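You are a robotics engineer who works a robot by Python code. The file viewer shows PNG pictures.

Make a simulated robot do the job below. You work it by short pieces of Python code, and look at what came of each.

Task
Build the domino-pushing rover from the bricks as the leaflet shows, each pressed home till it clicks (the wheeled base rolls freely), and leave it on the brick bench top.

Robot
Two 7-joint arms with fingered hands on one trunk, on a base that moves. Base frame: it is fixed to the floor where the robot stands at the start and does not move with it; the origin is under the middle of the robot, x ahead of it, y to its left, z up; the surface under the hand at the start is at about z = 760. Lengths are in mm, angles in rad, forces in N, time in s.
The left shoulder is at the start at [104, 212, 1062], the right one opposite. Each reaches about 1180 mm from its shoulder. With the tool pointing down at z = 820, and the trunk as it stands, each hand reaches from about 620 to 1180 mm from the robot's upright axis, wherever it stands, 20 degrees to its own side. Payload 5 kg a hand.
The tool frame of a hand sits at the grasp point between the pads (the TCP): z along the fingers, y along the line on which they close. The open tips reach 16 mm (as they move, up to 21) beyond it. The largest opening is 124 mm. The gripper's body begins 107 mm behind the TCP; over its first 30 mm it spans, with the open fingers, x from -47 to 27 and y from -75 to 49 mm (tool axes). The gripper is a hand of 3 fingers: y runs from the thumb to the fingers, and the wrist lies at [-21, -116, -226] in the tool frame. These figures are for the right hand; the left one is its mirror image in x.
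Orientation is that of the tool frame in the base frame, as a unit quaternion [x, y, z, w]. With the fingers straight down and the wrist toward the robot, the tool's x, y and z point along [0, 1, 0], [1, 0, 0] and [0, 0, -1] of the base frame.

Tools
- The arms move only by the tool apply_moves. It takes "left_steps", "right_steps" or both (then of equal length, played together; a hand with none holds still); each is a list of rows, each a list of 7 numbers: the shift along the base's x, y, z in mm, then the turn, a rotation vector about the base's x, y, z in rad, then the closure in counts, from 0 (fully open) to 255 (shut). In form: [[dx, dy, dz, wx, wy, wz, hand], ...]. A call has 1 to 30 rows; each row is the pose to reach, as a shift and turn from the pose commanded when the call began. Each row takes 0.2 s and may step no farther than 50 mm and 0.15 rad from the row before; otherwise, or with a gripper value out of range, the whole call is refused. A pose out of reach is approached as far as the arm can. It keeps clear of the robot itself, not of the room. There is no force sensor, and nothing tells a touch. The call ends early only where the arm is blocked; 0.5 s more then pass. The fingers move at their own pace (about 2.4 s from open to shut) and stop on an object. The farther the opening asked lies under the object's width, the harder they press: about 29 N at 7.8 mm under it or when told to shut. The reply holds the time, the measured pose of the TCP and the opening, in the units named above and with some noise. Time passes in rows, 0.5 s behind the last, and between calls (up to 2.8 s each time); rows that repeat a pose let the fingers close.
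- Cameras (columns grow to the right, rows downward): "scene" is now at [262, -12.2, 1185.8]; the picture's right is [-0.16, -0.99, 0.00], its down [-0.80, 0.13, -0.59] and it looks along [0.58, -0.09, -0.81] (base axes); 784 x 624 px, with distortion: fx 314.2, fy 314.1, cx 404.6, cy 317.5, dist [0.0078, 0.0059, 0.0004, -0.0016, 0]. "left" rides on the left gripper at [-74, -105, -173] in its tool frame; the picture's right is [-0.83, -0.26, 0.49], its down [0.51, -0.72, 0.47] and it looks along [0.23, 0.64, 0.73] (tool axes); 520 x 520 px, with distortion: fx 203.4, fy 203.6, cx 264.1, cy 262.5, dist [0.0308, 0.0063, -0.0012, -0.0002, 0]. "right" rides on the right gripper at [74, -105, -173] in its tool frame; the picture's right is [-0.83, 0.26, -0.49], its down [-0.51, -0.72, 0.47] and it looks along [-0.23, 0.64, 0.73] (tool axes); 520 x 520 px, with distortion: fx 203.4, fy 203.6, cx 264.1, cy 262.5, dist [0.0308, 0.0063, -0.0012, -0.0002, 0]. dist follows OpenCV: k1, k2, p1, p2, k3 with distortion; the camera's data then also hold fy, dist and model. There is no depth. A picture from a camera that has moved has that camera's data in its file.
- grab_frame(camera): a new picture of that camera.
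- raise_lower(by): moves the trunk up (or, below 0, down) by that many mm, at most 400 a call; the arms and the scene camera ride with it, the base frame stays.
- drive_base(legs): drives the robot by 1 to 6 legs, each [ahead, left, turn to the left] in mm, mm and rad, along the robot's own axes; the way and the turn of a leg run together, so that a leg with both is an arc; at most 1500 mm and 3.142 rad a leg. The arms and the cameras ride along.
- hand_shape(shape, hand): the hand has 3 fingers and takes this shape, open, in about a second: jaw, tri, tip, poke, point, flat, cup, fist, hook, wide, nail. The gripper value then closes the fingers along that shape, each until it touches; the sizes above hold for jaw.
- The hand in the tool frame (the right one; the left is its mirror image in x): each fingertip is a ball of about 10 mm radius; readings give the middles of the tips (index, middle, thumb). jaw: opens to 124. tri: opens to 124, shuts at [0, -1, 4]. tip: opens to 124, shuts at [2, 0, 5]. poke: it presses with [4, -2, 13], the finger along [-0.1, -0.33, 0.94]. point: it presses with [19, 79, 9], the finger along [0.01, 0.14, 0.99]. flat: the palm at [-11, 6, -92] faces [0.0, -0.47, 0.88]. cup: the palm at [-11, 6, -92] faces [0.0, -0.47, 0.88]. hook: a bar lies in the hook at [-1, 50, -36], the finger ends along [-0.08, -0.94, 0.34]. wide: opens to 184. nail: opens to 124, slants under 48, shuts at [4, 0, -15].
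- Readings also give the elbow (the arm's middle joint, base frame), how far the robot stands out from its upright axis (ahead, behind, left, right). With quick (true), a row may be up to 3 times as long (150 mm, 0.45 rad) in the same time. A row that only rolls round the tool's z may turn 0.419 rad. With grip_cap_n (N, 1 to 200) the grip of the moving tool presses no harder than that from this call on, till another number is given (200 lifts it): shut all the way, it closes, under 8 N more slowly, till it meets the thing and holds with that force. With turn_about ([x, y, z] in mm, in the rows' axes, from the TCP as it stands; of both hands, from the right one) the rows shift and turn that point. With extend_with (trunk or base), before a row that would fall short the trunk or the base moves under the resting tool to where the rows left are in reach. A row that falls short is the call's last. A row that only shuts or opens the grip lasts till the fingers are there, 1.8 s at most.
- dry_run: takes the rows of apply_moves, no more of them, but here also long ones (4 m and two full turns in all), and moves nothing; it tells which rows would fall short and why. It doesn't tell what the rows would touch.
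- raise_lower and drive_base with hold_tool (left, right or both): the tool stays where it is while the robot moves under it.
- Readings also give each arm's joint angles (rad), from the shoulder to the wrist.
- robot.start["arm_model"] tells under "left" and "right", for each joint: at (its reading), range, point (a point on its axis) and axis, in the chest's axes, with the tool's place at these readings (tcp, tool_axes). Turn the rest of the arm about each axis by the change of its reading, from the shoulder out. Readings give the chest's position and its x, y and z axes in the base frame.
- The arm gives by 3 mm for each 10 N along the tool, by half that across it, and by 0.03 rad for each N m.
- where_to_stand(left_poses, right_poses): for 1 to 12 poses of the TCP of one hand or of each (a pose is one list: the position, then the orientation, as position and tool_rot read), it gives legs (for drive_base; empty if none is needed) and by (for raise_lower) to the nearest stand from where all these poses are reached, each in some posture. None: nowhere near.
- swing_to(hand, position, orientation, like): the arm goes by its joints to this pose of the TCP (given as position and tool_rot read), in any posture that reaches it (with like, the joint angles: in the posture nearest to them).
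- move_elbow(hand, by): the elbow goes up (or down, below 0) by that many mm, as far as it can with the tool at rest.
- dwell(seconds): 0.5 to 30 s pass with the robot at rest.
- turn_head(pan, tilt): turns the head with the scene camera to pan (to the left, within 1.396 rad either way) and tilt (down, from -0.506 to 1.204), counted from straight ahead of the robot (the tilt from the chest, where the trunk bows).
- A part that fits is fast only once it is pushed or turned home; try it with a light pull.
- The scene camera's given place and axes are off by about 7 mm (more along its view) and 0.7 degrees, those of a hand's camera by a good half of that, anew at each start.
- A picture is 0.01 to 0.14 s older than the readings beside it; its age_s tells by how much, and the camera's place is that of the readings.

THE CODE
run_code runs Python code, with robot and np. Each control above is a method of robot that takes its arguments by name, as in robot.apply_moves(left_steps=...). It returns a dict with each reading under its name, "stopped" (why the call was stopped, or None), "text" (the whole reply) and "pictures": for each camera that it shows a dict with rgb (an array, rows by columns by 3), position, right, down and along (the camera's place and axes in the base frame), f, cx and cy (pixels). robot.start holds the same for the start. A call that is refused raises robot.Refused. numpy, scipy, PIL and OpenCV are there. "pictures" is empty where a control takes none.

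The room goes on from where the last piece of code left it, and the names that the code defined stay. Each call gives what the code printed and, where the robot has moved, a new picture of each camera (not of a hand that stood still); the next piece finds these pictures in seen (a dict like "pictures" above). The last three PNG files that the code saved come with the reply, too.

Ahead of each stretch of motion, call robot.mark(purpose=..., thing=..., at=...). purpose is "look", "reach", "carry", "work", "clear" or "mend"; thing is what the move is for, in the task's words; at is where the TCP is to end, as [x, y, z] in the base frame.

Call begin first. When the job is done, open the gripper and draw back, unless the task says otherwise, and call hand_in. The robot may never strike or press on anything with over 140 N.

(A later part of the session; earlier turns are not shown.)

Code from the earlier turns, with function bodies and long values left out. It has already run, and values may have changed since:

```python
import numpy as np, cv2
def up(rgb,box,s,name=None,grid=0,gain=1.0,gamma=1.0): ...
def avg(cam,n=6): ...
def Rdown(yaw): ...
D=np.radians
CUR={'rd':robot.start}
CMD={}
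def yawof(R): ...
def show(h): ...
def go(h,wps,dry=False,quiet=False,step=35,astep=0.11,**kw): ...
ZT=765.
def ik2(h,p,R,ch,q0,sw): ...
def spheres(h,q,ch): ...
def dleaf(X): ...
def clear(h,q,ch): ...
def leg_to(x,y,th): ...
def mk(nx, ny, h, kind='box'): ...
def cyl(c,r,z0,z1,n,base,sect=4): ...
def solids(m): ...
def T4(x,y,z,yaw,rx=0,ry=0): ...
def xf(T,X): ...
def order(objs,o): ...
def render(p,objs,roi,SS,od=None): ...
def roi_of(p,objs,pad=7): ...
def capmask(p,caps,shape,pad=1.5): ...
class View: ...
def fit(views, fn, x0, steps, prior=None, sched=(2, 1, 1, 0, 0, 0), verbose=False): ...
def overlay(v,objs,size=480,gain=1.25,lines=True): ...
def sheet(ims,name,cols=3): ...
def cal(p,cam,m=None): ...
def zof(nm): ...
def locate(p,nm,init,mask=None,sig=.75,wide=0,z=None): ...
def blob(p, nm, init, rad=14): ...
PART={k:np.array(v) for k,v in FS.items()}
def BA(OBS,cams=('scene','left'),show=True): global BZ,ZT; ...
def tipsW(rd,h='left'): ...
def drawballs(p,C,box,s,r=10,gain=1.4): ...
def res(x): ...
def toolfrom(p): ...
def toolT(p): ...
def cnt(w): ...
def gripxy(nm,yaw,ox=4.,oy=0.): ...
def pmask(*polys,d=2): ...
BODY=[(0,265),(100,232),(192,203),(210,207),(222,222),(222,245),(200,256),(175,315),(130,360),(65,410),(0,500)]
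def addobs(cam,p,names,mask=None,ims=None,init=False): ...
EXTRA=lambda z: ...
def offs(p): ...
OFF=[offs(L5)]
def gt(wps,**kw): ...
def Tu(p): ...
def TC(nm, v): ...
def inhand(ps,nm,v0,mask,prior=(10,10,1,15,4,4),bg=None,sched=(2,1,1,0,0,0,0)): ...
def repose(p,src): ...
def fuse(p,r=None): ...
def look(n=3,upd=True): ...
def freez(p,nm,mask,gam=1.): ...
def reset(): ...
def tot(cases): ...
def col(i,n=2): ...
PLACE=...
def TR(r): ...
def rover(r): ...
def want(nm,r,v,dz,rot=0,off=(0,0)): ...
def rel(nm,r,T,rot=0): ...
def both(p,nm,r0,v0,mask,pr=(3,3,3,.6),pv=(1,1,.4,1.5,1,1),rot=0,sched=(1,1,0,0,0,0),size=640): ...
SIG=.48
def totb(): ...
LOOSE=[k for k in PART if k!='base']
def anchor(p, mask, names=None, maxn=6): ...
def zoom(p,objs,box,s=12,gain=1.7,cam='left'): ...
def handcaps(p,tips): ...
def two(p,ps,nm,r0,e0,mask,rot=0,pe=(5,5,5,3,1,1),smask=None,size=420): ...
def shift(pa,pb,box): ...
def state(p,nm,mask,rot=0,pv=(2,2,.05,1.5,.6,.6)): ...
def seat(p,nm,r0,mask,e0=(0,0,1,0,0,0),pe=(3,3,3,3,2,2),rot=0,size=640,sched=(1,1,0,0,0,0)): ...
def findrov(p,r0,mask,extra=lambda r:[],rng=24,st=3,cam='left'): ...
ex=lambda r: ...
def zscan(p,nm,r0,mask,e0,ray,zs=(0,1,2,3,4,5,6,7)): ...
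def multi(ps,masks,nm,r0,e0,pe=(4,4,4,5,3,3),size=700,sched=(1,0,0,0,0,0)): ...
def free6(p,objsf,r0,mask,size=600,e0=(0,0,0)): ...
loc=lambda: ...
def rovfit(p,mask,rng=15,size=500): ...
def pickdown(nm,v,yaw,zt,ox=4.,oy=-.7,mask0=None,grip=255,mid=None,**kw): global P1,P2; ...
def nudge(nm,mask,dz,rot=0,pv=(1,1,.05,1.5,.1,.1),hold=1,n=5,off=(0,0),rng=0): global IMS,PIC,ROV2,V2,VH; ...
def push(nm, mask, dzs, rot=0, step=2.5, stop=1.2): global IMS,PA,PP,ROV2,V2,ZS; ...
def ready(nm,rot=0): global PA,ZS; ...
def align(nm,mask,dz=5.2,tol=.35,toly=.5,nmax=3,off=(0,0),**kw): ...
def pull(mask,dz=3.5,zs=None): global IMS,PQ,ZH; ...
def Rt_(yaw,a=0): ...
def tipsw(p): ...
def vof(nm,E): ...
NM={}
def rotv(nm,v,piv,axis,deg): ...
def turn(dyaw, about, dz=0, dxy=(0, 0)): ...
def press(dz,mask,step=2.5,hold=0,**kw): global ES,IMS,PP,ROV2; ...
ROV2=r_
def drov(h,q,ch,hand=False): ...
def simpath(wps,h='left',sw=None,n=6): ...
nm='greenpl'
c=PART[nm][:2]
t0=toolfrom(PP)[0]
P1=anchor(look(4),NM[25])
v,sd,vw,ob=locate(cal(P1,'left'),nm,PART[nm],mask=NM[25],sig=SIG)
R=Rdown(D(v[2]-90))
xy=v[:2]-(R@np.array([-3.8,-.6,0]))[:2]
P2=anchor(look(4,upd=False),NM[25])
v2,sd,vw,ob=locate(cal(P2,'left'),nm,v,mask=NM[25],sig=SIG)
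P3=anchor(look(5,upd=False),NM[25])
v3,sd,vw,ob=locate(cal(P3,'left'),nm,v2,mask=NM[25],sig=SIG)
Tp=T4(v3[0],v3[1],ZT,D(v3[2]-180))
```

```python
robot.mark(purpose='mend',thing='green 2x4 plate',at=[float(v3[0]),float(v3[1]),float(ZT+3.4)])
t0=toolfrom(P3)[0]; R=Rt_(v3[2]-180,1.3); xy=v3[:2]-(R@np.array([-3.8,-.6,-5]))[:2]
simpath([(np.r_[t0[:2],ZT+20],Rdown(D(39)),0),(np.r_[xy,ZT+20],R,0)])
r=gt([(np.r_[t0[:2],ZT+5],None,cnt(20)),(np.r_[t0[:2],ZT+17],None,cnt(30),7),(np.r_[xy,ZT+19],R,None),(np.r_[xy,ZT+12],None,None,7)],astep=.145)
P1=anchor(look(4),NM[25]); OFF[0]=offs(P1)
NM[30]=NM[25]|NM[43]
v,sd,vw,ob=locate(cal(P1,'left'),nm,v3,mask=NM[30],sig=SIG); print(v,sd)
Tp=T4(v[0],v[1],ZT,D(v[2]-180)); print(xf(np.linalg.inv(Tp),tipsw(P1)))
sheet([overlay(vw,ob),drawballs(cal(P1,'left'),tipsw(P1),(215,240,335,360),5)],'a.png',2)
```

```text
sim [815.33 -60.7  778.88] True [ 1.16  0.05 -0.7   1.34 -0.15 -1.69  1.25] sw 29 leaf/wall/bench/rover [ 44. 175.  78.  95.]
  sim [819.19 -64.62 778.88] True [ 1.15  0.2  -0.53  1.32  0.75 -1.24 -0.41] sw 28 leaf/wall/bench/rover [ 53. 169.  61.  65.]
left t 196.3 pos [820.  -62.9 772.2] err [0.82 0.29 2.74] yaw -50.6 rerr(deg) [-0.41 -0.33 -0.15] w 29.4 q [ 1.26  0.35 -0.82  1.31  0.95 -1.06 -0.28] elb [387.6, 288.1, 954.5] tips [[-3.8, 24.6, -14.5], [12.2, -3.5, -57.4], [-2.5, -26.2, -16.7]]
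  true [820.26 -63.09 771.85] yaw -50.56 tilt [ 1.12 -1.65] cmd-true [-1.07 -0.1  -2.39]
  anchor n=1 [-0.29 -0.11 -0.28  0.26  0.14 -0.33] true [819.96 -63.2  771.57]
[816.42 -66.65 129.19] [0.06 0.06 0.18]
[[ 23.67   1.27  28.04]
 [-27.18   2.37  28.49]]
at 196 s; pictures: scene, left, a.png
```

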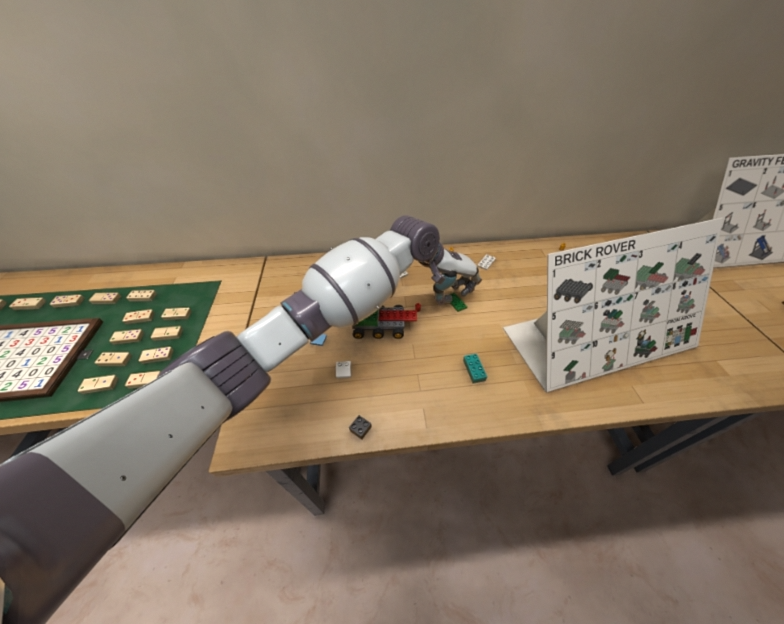

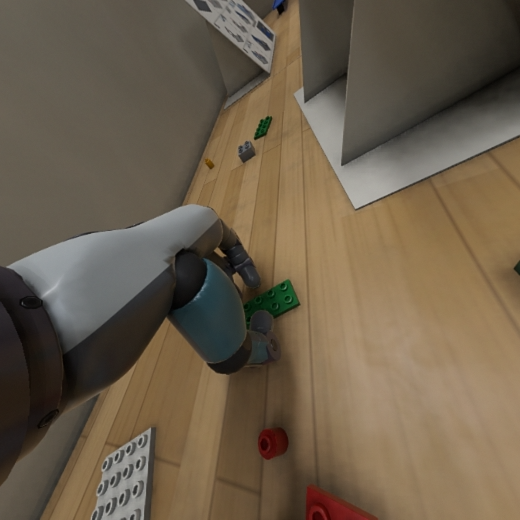

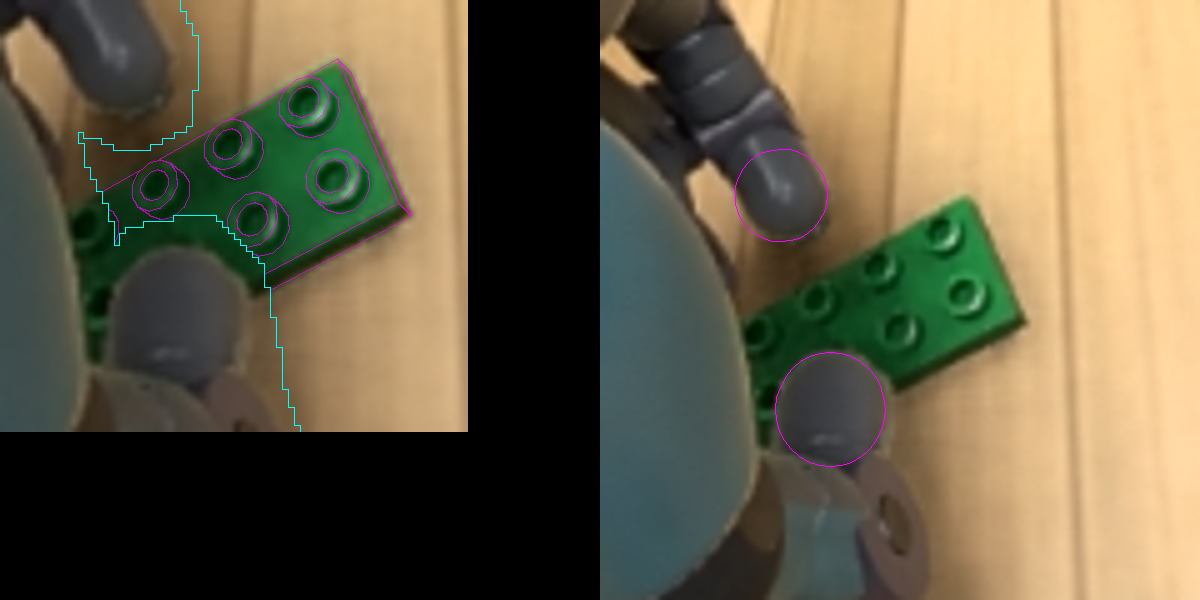

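```python
R=Rt_(v[2]-180,1.5); xy=v[:2]-(R@np.array([-3.7,-.8,-5]))[:2]
r=gt([(np.r_[xy,ZT+3.2],R,None,4.5)]); P2=anchor(look(4),NM[30]); OFF[0]=offs(P2)
v2,sd,vw,ob=locate(cal(P2,'left'),nm,v,mask=NM[30],sig=SIG); print(v2,sd)
Tp=T4(v2[0],v2[1],ZT,D(v2[2]-180)); print(xf(np.linalg.inv(Tp),tipsw(P2)))
sheet([overlay(vw,ob),drawballs(cal(P2,'left'),tipsw(P2),(225,255,315,345),7)],'a.png',2)
```

```text
left t 197.1 pos [819.4 -65.6 761.5] err [ 0.31 -0.58  1.53] yaw -50.6 rerr(deg) [-0.24 -0.26  0.08] w 29.4 q [ 1.26  0.34 -0.83  1.29  0.94 -1.05 -0.29] elb [385.2, 281.2, 950.1] tips [[-3.8, 24.6, -14.5], [12.2, -3.5, -57.4], [-2.5, -26.2, -16.7]]
  true [819.98 -65.74 761.3 ] yaw -50.58 tilt [ 0.92 -1.16] cmd-true [-0.89  0.72 -1.33]
  anchor n=1 [ 0.07  0.17 -0.23  0.21  0.12  0.15] true [820.05 -65.58 761.07]
[816.08 -66.92 129.14] [0.06 0.07 0.19]
[[ 25.71   0.26  17.32]
 [-25.14   1.3   18.22]]
at 197 s; pictures: scene, left, a.png
```

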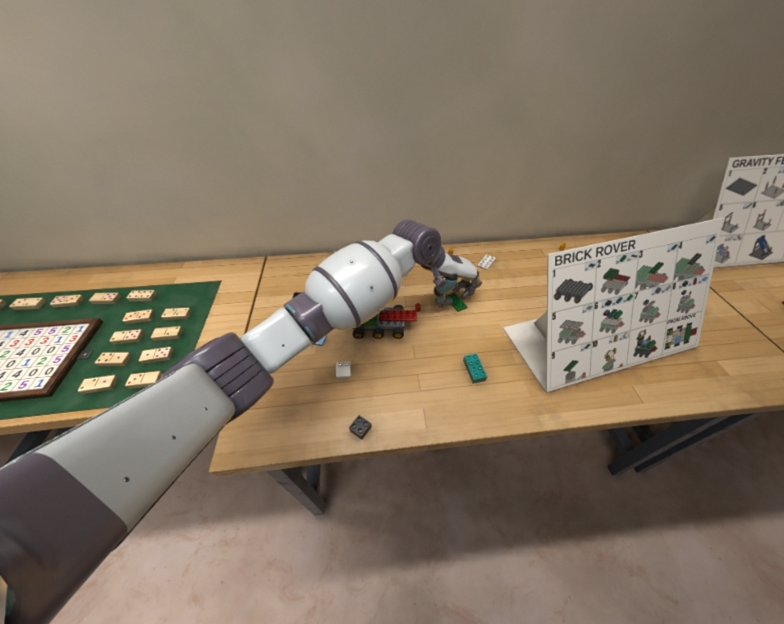

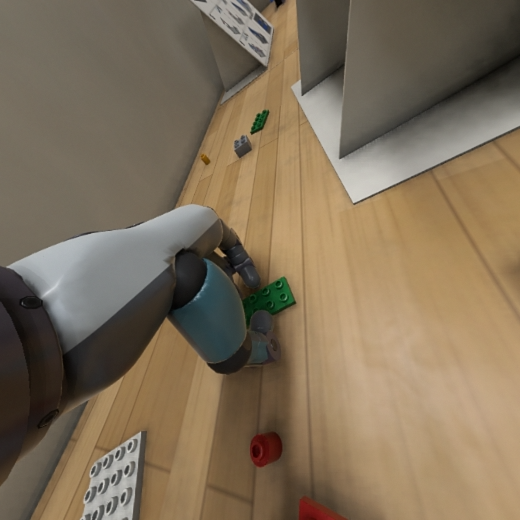

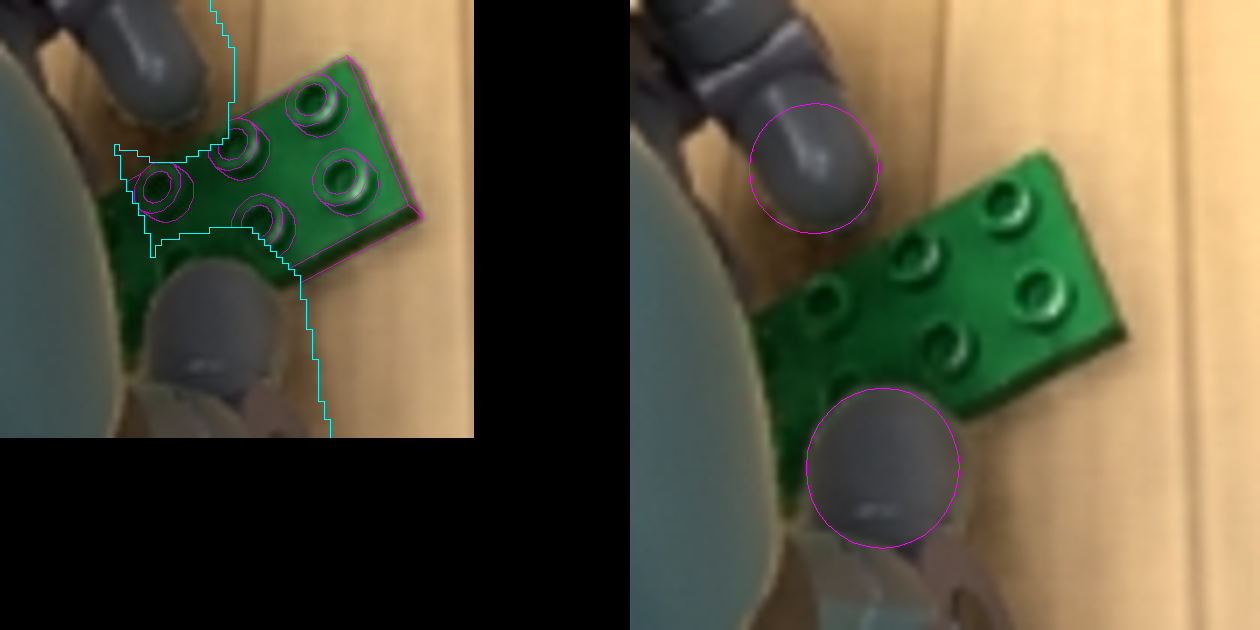

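```python
p0,R0=CMD['left']
r=go('left',[(p0+[0,0,1.8],None,None),(None,None,None),(None,None,255),(None,None,None),(None,None,None)],grip_cap_n=7); P3=anchor(look(5),NM[25]); OFF[0]=offs(P3)
v3,sd,vw,ob=locate(cal(P3,'left'),nm,v2,mask=NM[25]|NM[0],sig=SIG); print(v3,sd)
Tp=T4(v3[0],v3[1],ZT,D(v3[2]-180)); print(xf(np.linalg.inv(Tp),tipsw(P3)))
sheet([overlay(vw,ob),drawballs(cal(P3,'left'),tipsw(P3),(225,255,315,345),7)],'a.png',2)
```

```text
left t 199.4 pos [819.3 -65.9 761.9] err [ 0.21 -0.88  0.13] yaw -50.5 rerr(deg) [-0.35 -0.3   0.19] w 14.1 q [ 1.26  0.34 -0.83  1.3   0.94 -1.05 -0.29] elb [389.5, 282.1, 952.1] tips [[-5.5, 15.2, -14.6], [12.2, -4.8, -68.0], [-3.2, -21.6, -15.8]]
  true [819.68 -65.67 762.23] yaw -50.53 tilt [ 0.94 -1.15] cmd-true [-0.59  0.65 -0.46]
  anchor n=1 [ 0.06  0.    0.11 -0.1  -0.06  0.06] true [819.74 -65.67 762.34]
[815.7  -64.98 126.92] [0.06 0.08 0.2 ]
[[ 18.03  -2.02  18.45]
 [-18.86  -1.36  18.69]]
at 199 s; pictures: scene, left, a.png
```

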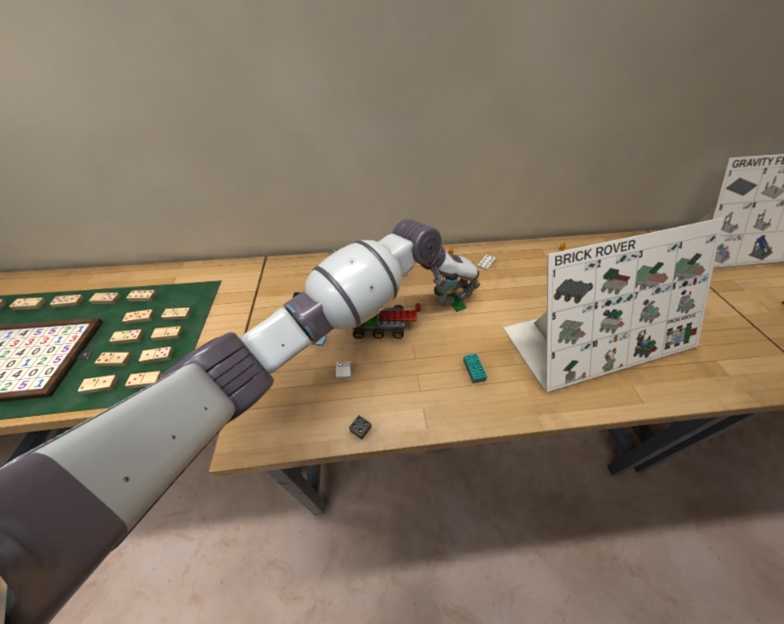

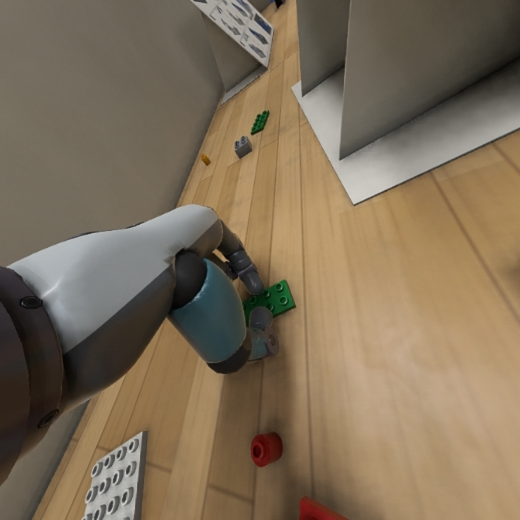

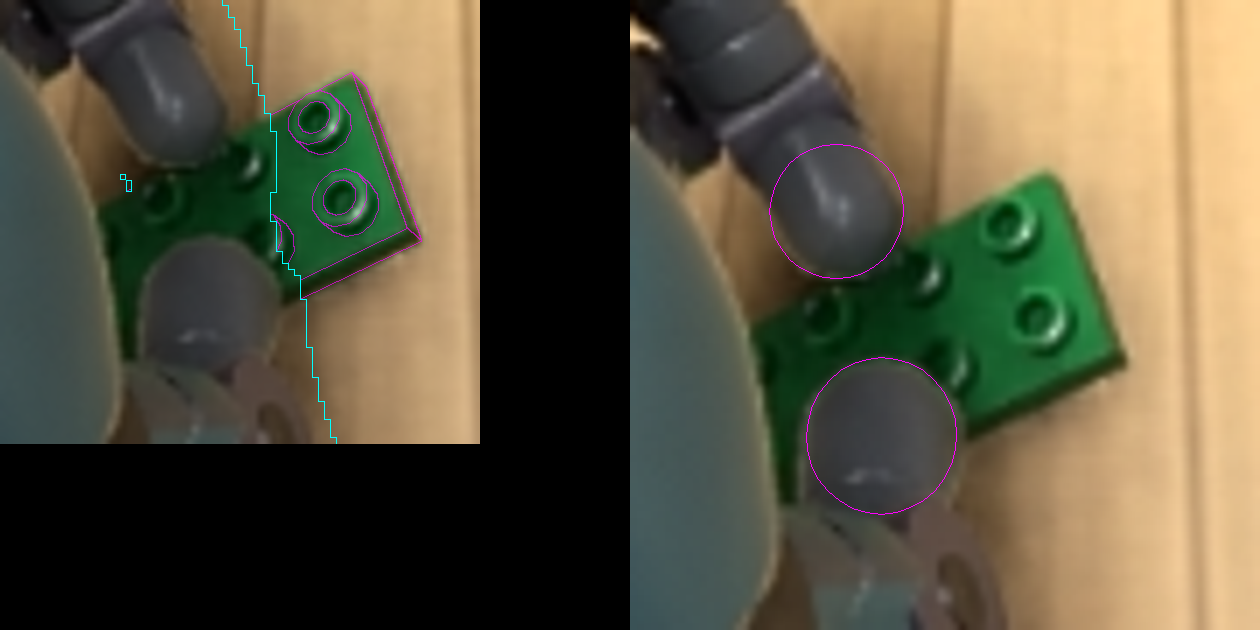

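```python
NM[14]=pmask(BODY,[(175,250),(205,255),(232,277),(243,300),(248,320),(251,311),(258,306),(266,307),(272,314),(273,326),(279,340),(279,352),(270,358),(244,364),(222,372),(208,362),(170,315)],[(215,222),(234,230),(248,252),(263,280),(264,289),(258,295),(250,294),(245,287),(240,277),(234,280),(243,296),(205,254)],d=1)
v3,sd,vw,ob=locate(cal(P3,'left'),nm,v3,mask=NM[14],sig=SIG); print(v3,sd)
V0=vof(nm,np.linalg.inv(Tu(P3))@T4(v3[0],v3[1],ZT,D(v3[2]-180))); print(V0)
p1,R1=want(nm,ROV2,V0,14); print(p1,yawof(R1))
robot.mark(purpose='carry',thing='green 2x4 plate',at=[float(x) for x in p1-[0,0,14]])
p0,R0=CMD['left']
r=go('left',[(p0+[0,0,16],None,None,8)]); P4=anchor(look(5),NM[14]); OFF[0]=offs(P4)
VH,ims=inhand([P4],nm,V0,NM[14],prior=(3,3,1,4,4,4))
sheet(ims+[overlay(vw,ob,420)],'a.png',2)
simpath([((800,-30,825),R1,0),(p1+[0,0,12],R1,0),(p1-[0,0,14],R1,0)])
```

```text
[815.64 -64.94 127.01] [0.06 0.08 0.23]
[-3.18 -2.7  -3.38 -2.46  0.    1.49]
[706.96  85.05 815.22] -76.2496827277652
left t 200.2 pos [820.5 -64.9 778.4] err [1.41 0.12 0.63] yaw -50.5 rerr(deg) [-0.31 -0.4   0.19] w 13.4 q [ 1.27  0.34 -0.82  1.32  0.94 -1.08 -0.27] elb [390.6, 283.1, 957.8] tips [[-4.6, 16.1, -13.5], [12.1, -2.9, -70.9], [-2.7, -20.6, -15.9]]
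  true [820.46 -64.63 778.92] yaw -50.52 tilt [ 1.03 -1.17] cmd-true [-1.36 -0.4  -1.15]
  anchor n=1 [-0.15  0.03 -0.32  0.29  0.17 -0.13] true [820.31 -64.6  778.61]
inhand greenpl [-3.26 -2.85 -3.38 -2.12 -0.22  2.94] +- [0.3  0.16 0.42 0.26 0.42 0.42] rms [9.7]
  sim [800. -30. 825.] True [ 1.33  0.38 -0.77  1.27  1.27 -1.29 -0.8 ] sw 47 leaf/wall/bench/rover [156. 169. 135.  83.]
  sim [706.96  85.05 827.22] True [ 1.11  0.6  -0.59  1.6   1.31 -1.37 -0.78] sw 48 leaf/wall/bench/rover [175. 178. 123. 112.]
  sim [706.96  85.05 801.22] True [ 1.09  0.59 -0.6   1.57  1.3  -1.34 -0.82] sw 48 leaf/wall/bench/rover [252. 223. 115. 136.]
at 200 s; pictures: scene, left, a.png
```

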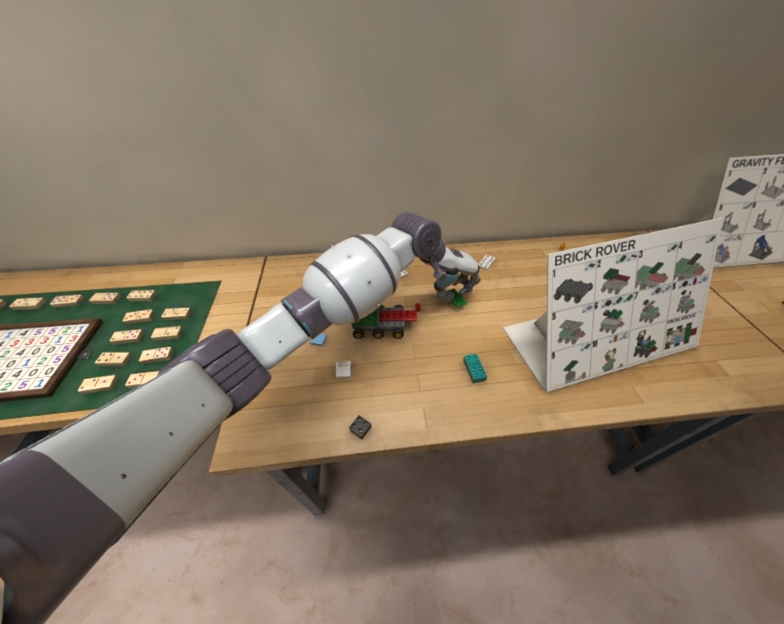

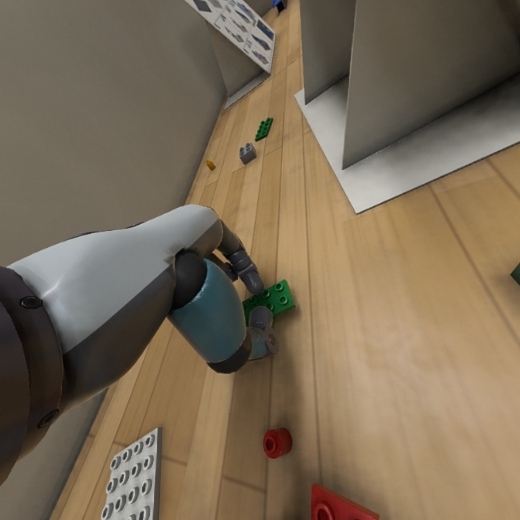

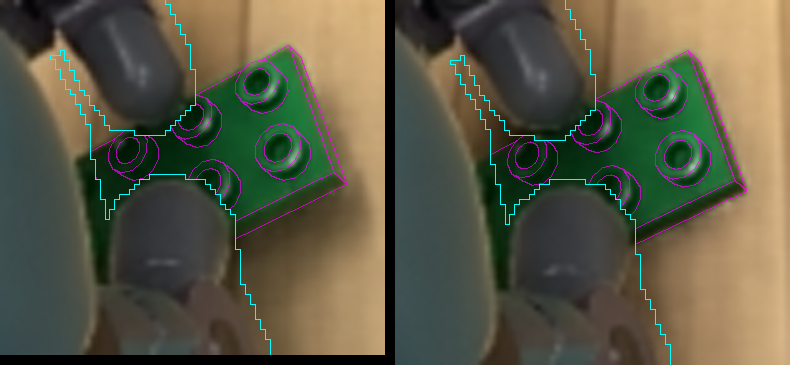

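```python
VH=.5*(VH+V0); p1,R1=want(nm,ROV2,VH,10,off=(1.,0)); t0=toolfrom(P4)[0]
r=gt([(np.r_[t0[:2]*.85+p1[:2]*.15,808],Rt_(-54,1.5),None,20),(np.r_[t0[:2]*.45+p1[:2]*.55,824],Rt_(-66,1.5),None,30),(np.r_[t0[:2]*.06+p1[:2]*.94,824],R1,None,30),(p1,R1,None,8)])
PIC=anchor(look(6),NM[14]); OFF[0]=offs(PIC)
ROV2=findrov(PIC,ROV2,NM[14],lambda r:[(nm,Tu(PIC)@TC(nm,VH))],rng=9)
ROV2,V2,IMS=both(PIC,nm,ROV2,VH,NM[14],pr=(3,3,3,.15),pv=(2,2,.3,3,2,2)); sheet(IMS,'a.png',2)
up(PIC['rgb'],(200,240,340,380),7,'b.png',grid=10,gain=1.6)
```

```text
left t 203.1 pos [707.4  81.9 811.1] err [ 1.39 -1.72  0.67] yaw -76.4 rerr(deg) [-0.19  0.11  0.11] w 13.4 q [ 1.16  0.66 -0.72  1.58  1.39 -1.26 -0.79] elb [318.2, 424.2, 972.1] tips [[-4.6, 16.1, -13.5], [12.1, -2.9, -70.9], [-2.7, -20.6, -15.9]]
  true [707.72  82.47 811.43] yaw -76.41 tilt [ 0.1  -2.04] cmd-true [-1.71  1.16 -1.01]
  anchor n=2 [-0.76  0.91 -0.12  0.07  0.17  0.03] true [706.96  83.37 811.32]
  roll search [(0.21, 0.0), (0.218, -3.0), (0.272, -6.0), (0.289, 3.0)]
rover [697.8  119.98 -78.73  -0.22] +- [0.03 0.02 0.02 0.06] hand [-3.68 -3.08 -2.98 -2.53 -1.26  2.86] +- [0.17 0.14 0.23 0.34 0.54 0.42] rms 9.6
  REL(x,y,z,yaw,rx,ry) [ 2.09 -1.5  10.77 -0.25 -1.68  0.79]
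at 203 s; pictures: scene, left, a.png, b.png
```

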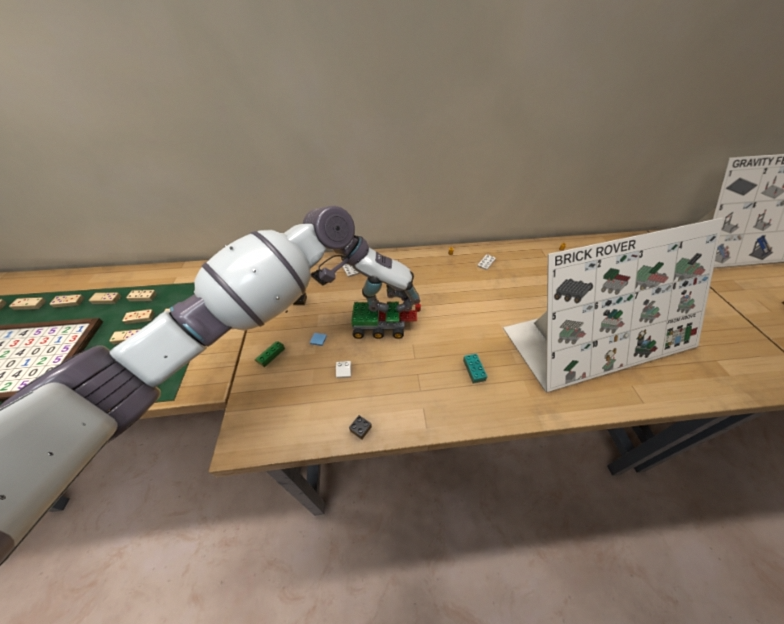

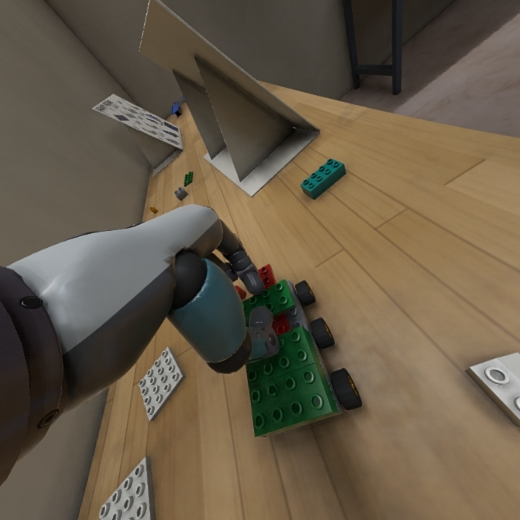

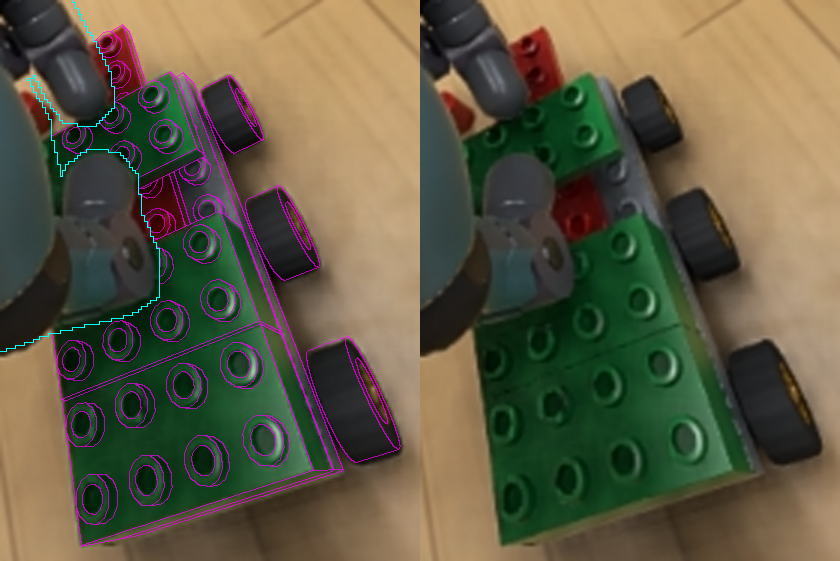

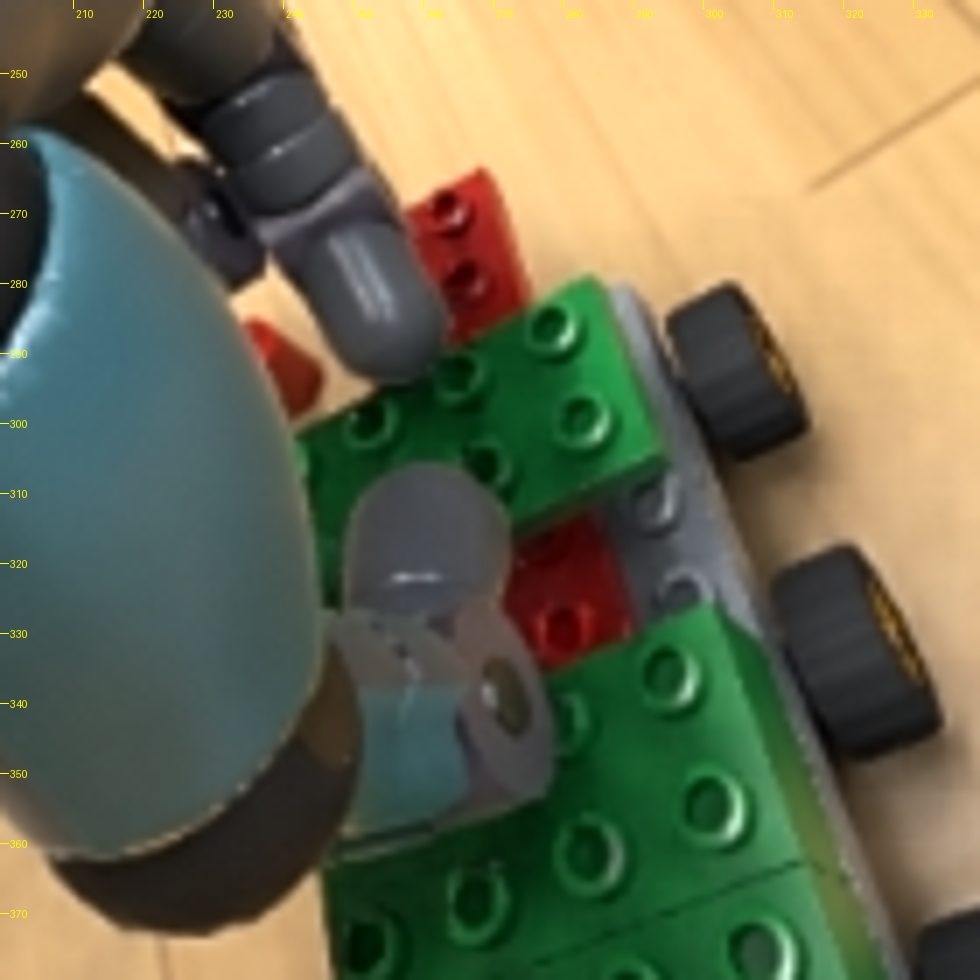

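```python
def nudge(nm,mask,dz,rot=0,pv=(1,1,.05,1.5,.5,.5),hold=1,n=6,off=(0,0),rng=0,pz=.4):
    global ROV2,V2,VH,PIC,IMS
    p0,R1_=want(nm,ROV2,VH,dz,rot,off)
    r=gt([(p0,R1_,None,2.8)]+[(None,None,None)]*hold,quiet=True); PIC=anchor(look(n),mask); OFF[0]=offs(PIC)
    if rng: ROV2=findrov(PIC,ROV2,mask,lambda r:[(nm,Tu(PIC)@TC(nm,VH))],rng=rng)
    ROV2,V2,IMS=both(PIC,nm,ROV2,VH,mask,pr=(3,3,3,pz),pv=pv,rot=rot); VH=.75*V2+.25*VH
    return rel(nm,ROV2,Tu(PIC)@TC(nm,VH),rot)
VH=np.array([-3.4,-2.9,-3.4,-2.3,-.6,2.8])
e=nudge(nm,NM[14],5.3,hold=0); print(e); sheet(IMS,'a.png',2); show('left')
```

```text
true [707.16  85.28 806.44] yaw -76.41 tilt [ 1.47 -2.22] cmd-true [-0.44  0.96 -0.97]
  anchor n=2 [-0.76  0.54 -0.15  0.15  0.03 -0.25] true [706.4   85.82 806.29]
rover [697.69 119.98 -78.7   -0.28] +- [0.03 0.02 0.02 0.05] hand [-3.46 -2.41 -3.4  -1.7  -0.39  2.74] +- [0.13 0.12 0.05 0.34 0.41 0.34] rms 9.4
  REL(x,y,z,yaw,rx,ry) [-0.16 -0.66  5.3   0.6   0.5   0.26]
[-0.14 -0.79  5.29  0.45  0.45  0.28]
left t 203.9 pos [707.2  84.4 805.9] err [ 0.48 -1.84  0.42] yaw -76.4 rerr(deg) [ 0.17 -0.14  0.26] w 13.4 q [ 1.15  0.67 -0.72  1.59  1.38 -1.24 -0.8 ] elb [312.5, 426.7, 971.6] tips [[-4.6, 16.1, -13.5], [12.1, -2.9, -70.9], [-2.7, -20.6, -15.9]]
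at 204 s; pictures: scene, left, a.png
```

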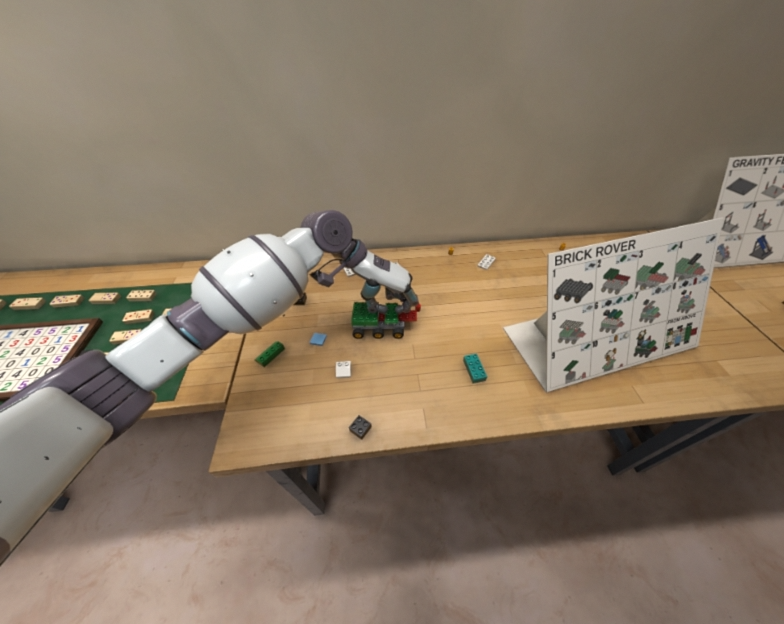

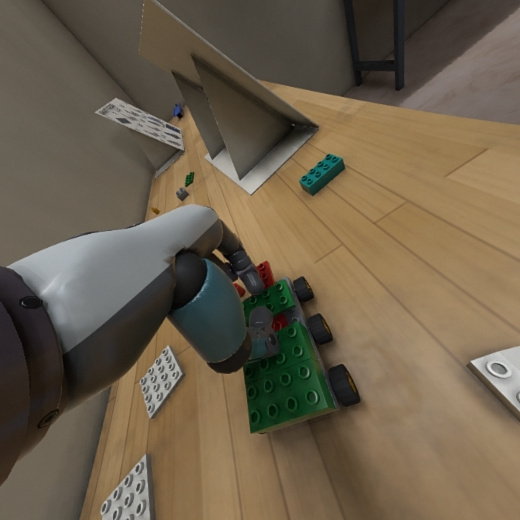

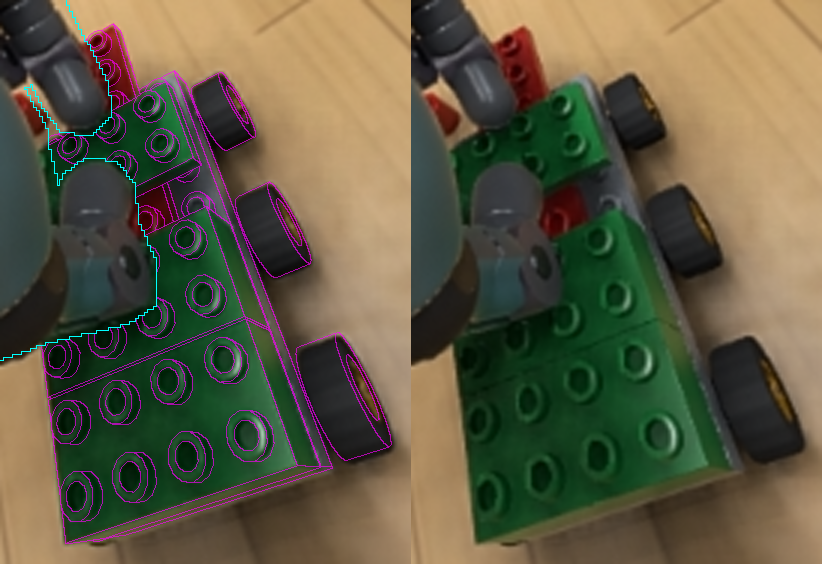

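```python
PK=[P4,PIC]
e=nudge(nm,NM[14],2.6,hold=0,pv=(1,1,.3,1.5,1,1)); print(e); sheet(IMS,'a.png',2); show('left')
for z in (3.1,3.76): seat(PIC,nm,ROV2,NM[14],e0=(0,0,z,0,0,0),pe=(3,3,.02,3,.3,.3))
```

```text
true [707.48  84.67 805.99] yaw -76.96 tilt [ 1.03 -2.91] cmd-true [ 0.05  1.58 -3.21]
  anchor n=2 [-0.52  1.06 -0.13  0.25 -0.07 -0.08] true [706.96  85.74 805.85]
rover [697.94 119.93 -78.76  -0.31] +- [0.03 0.02 0.02 0.05] hand [-3.37 -2.41 -3.43 -0.85 -0.06  3.07] +- [0.17 0.14 0.24 0.35 0.54 0.46] rms 9.9
  REL(x,y,z,yaw,rx,ry) [ 0.02 -0.32  4.84  0.96  0.3   0.02]
[ 0.01 -0.36  4.85  0.71  0.2  -0.06]
left t 204.5 pos [707.6  84.3 805.4] err [ 0.08 -1.95  2.62] yaw -76.9 rerr(deg) [-0.1  -0.04  0.12] w 13.7 q [ 1.15  0.66 -0.72  1.58  1.4  -1.24 -0.82] elb [312.2, 427.2, 969.2] tips [[-4.6, 16.1, -13.5], [12.1, -2.9, -70.9], [-2.7, -20.6, -15.9]]
rover [697.93 119.94 -78.75  -0.29] SEAT greenpl [ 0.8   0.31  3.1   1.52  0.08 -0.01] +- [0.14 0.12 0.02 0.34 0.28 0.25] rms 9.9
rover [697.93 119.94 -78.75  -0.29] SEAT greenpl [ 0.46  0.08  3.76  1.3   0.03 -0.02] +- [0.13 0.11 0.02 0.36 0.28 0.26] rms 9.9
at 204 s; pictures: scene, a.png
```

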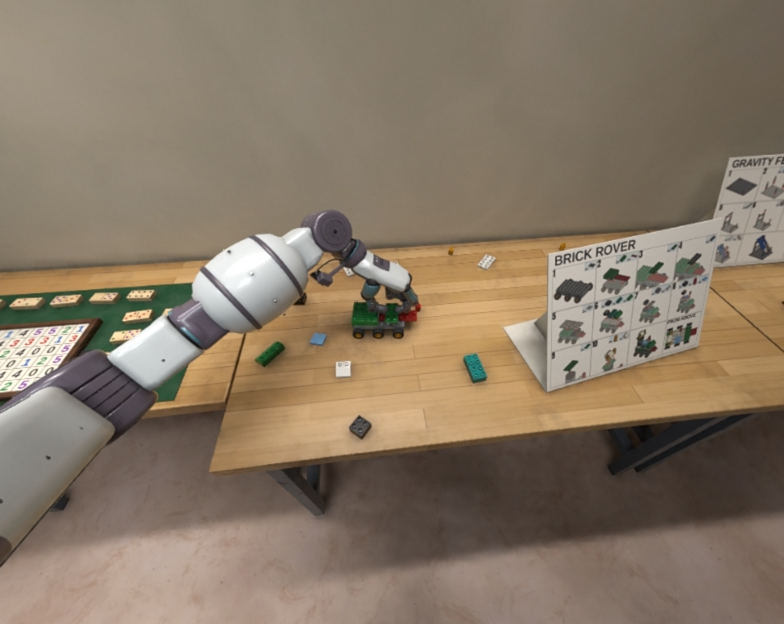

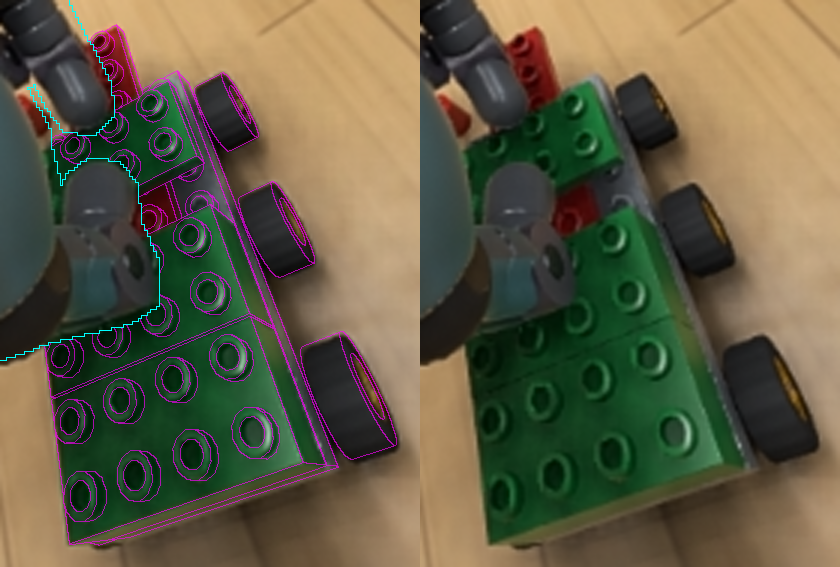

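```python
for a,b in ((PK[0],PK[1]),(PK[1],PIC)):
    print('studs near',shift(a,b,(273,282,287,305)),'stud far',shift(a,b,(247,296,258,304)),'index',shift(a,b,(245,268,260,292)),'thumb',shift(a,b,(252,312,268,330)))
print('green',shift(PK[1],PIC,(280,330,305,365)),shift(PK[1],PIC,(250,390,310,420)))
sheet([np.array(up(p['rgb'],(235,262,315,362),7,gain=1.7)).astype(float) for p in (PK[1],PIC)],'a.png',2)
S=avg('scene',8); up(S['rgb'],(345,270,435,345),11,'b.png',gain=1.5)
```

```text
studs near [-0.23 -0.03] stud far [-0.14 -1.15] index [-0.6  -0.42] thumb [-0.34  0.06]
studs near [-0.35 -0.23] stud far [0.07 0.12] index [ 0.01 -0.05] thumb [ 0.18 -0.11]
green [ 0.36 -0.71] [ 0.51 -0.43]
at 204 s; pictures: a.png, b.png
```

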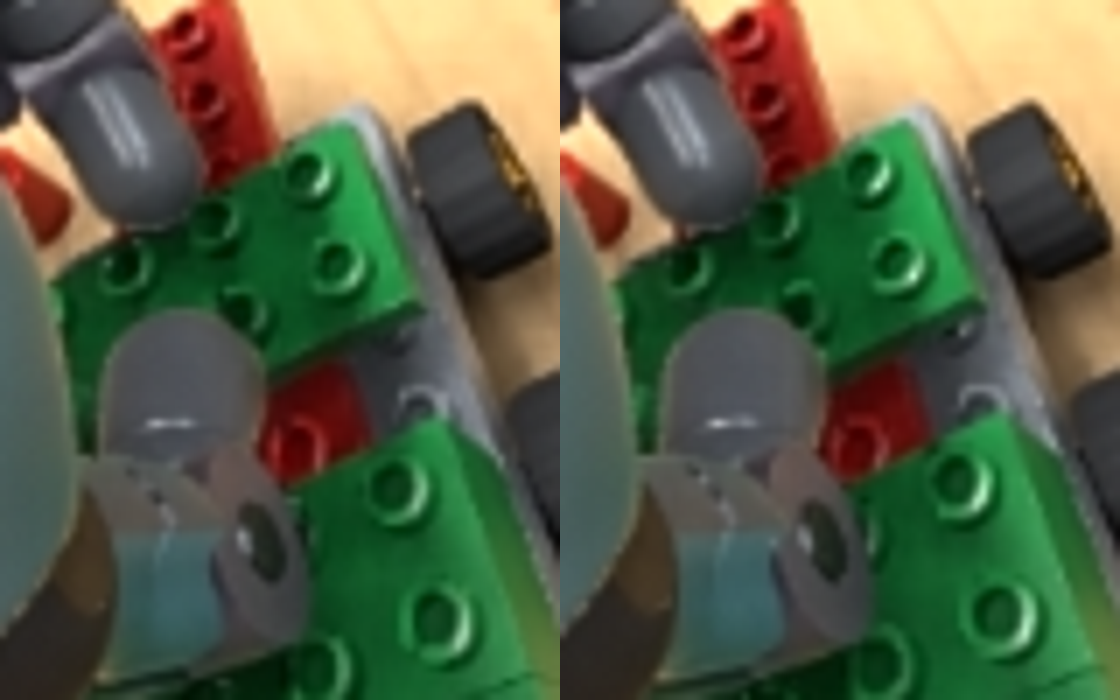

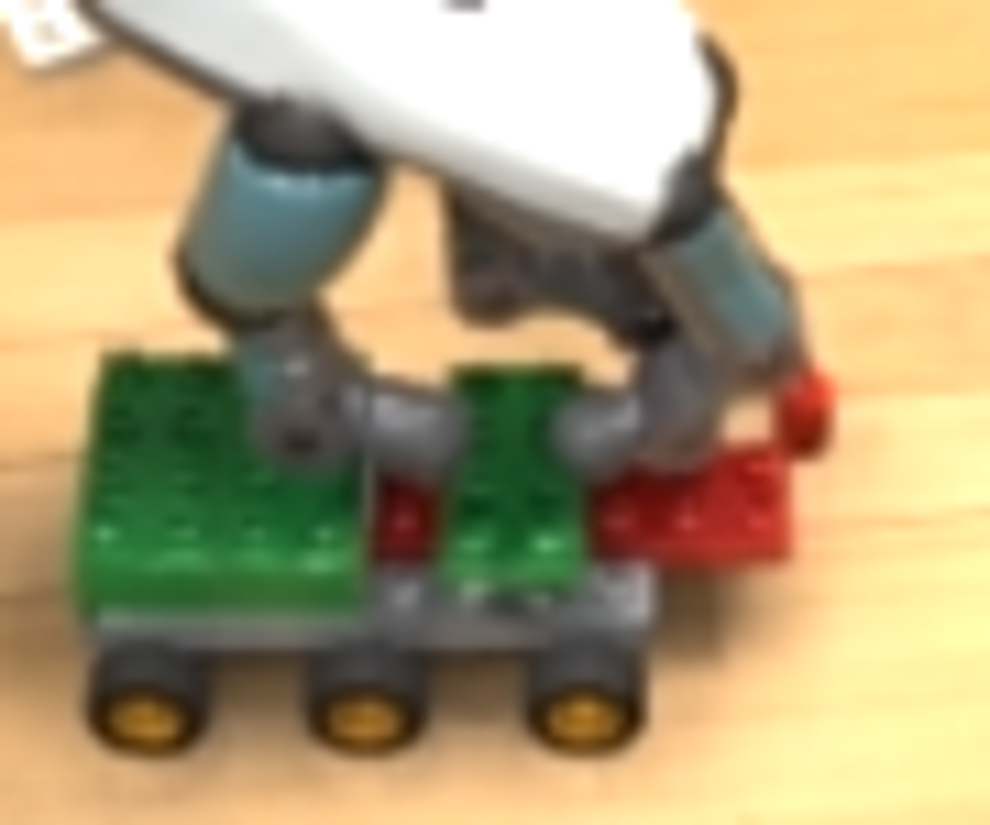

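```python
robot.mark(purpose='work',thing='green 2x4 plate',at=[707.,85.7,801.])
def press(dz,mask,step=2.5,hold=0,dxy=(0,0),zs=(0,3.),**kw):
    global PP,ROV2,IMS,ES
    p0,R0=CMD['left']; r=go('left',[(p0+TR(ROV2)[:3,:3]@np.r_[dxy,-dz],None,None,step)]+[(None,None,None)]*hold,quiet=True,**kw); PP=anchor(look(6,upd=False),mask)
    ROV2=findrov(PP,ROV2,mask,lambda r:[(nm,TR(r)@T4(*PLACE[nm],0)@T4(0,0,2,0))],rng=4.5,st=1.5)
    for z in zs: r_,e_,im_=seat(PP,nm,ROV2,mask,e0=(0,0,z,0,0,0),pe=(.05,.05,4,.3,.3,.3),sched=(1,0,0,0,0))
    ROV2,ES,IMS=r_,e_,im_
    print('   hand z %.2f, force about %.0f N, w %.1f tips'%(toolfrom(PP)[0][2],(toolfrom(PP)[0][2]-CMD['left'][0][2]-2)/.3,CUR['rd']['left_width']),CUR['rd']['left_fingertips'])
PK.append(PIC)
press(3.5,NM[14],1.8,dxy=(-.3,0),zs=(3.,)); r_,V2,IMS=both(PP,nm,ROV2,VH,NM[14],pr=(3,3,3,.3),pv=(1,1,.3,1.5,1,1)); sheet(IMS,'a.png',2)
a,b=PIC,PP;print('studs near',shift(a,b,(273,282,287,305)),'stud far',shift(a,b,(247,296,258,304)),'index',shift(a,b,(245,268,260,292)),'thumb',shift(a,b,(252,312,268,330)),'green',shift(a,b,(280,330,305,365)))
```

```text
true [707.15  85.07 805.09] yaw -76.81 tilt [ 1.15 -2.59] cmd-true [ 0.31  1.48 -5.82]
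  anchor n=2 [-0.24  0.37  0.42 -0.05 -0.04  0.01] true [706.91  85.44 805.52]
  roll search [(0.179, 0.0), (0.214, 1.5), (0.22, -1.5), (0.252, -3.0)]
rover [697.44 119.46 -78.7   -0.33] SEAT greenpl [ 0.01 -0.01  4.67  0.26 -0.13  0.12] +- [0.05 0.05 0.16 0.21 0.27 0.26] rms 9.7
   hand z 805.52, force about 14 N, w 13.8 tips [[-4.6, 16.1, -13.5], [12.1, -2.9, -70.9], [-2.7, -20.6, -15.9]]
rover [697.44 119.45 -78.72  -0.34] +- [0.03 0.02 0.02 0.06] hand [-3.43 -2.46 -3.34 -0.29 -0.48  3.32] +- [0.19 0.14 0.24 0.36 0.57 0.48] rms 9.7
  REL(x,y,z,yaw,rx,ry) [-0.16  0.07  4.64  1.64  0.04  0.53]
studs near [-0.1  -0.43] stud far [-0.08 -0.15] index [-0.02 -0.01] thumb [-7.    9.46] green [ 0.31 -0.3 ]
at 205 s; pictures: scene, a.png
```

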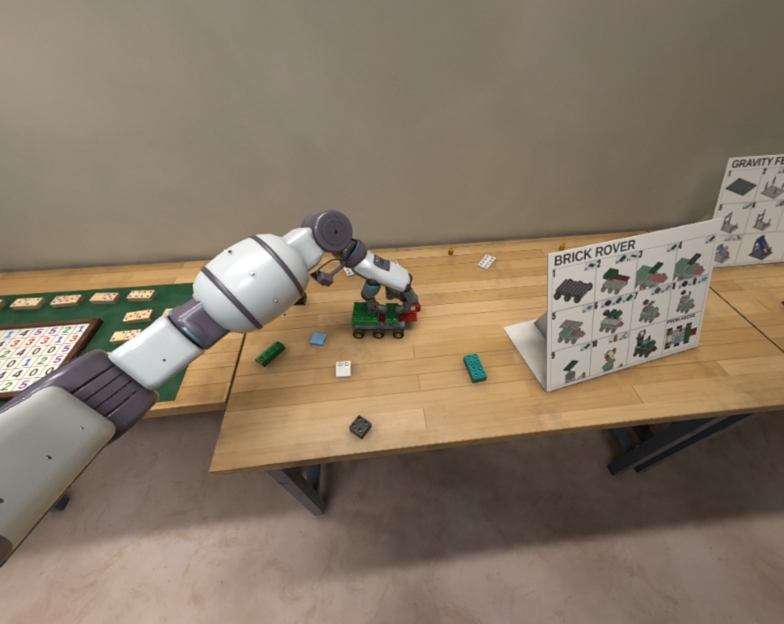

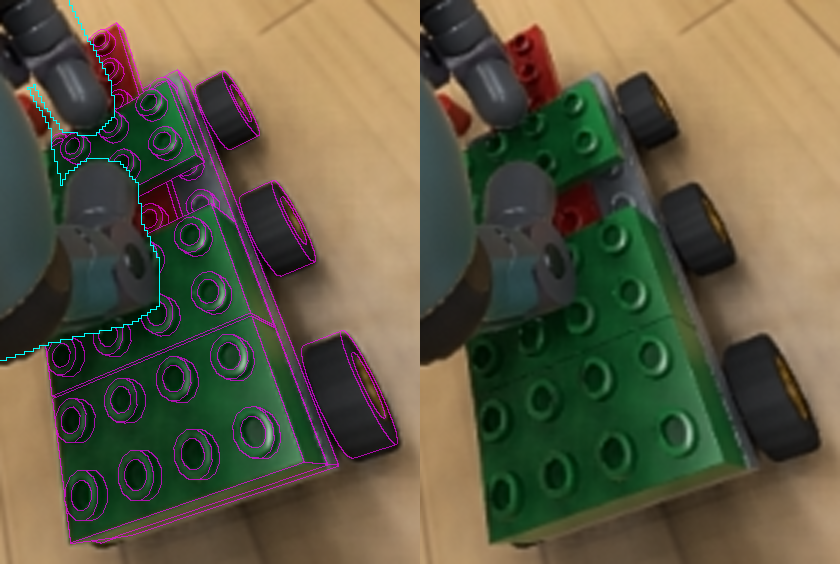

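```python
for a,b in ((PK[1],PK[2]),(PK[2],PP)):
    print('disc',shift(a,b,(266,330,277,350)),'joint',shift(a,b,(247,322,270,345)),'thumb big',shift(a,b,(215,335,248,368)),'ball top',shift(a,b,(250,303,268,312)))
def inl(p,box,s=9,g=2.0): return np.array(up(p['rgb'],box,s,gain=g)).astype(float)
sheet([inl(p,(240,272,305,332)) for p in (PK[1],PP)],'a.png',2)
for z in (3.76,4.2,4.6): r_,e_,im_=seat(PP,nm,ROV2,NM[14],e0=(0,0,z,1,0,0),pe=(3,3,.02,3,.05,.05),sched=(1,0,0,0,0,0,0))
fn=rover(r_)+[(nm,TR(r_)@T4(*PLACE[nm],0)@TC(nm,e_))]
sheet(zoom(PP,fn,(240,272,305,332),9,2.0),'b.png',2)
```

```text
disc [ 0.26 -0.14] joint [ 0.09 -0.18] thumb big [ 0.07 -0.02] ball top [0.19 0.01]
disc [ 0.34 -0.25] joint [ 0.18 -0.14] thumb big [0.21 0.02] ball top [ 0.18 -0.32]
rover [697.42 119.46 -78.71  -0.3 ] SEAT greenpl [0.59 0.   3.76 1.58 0.   0.  ] +- [0.11 0.1  0.02 0.28 0.05 0.05] rms 9.7
rover [697.43 119.46 -78.71  -0.32] SEAT greenpl [ 0.3  -0.13  4.2   1.64  0.    0.  ] +- [0.12 0.09 0.02 0.3  0.05 0.05] rms 9.7
rover [697.44 119.46 -78.71  -0.33] SEAT greenpl [ 0.03 -0.22  4.6   1.69  0.    0.  ] +- [0.13 0.09 0.02 0.31 0.05 0.05] rms 9.7
at 205 s; pictures: a.png, b.png
```

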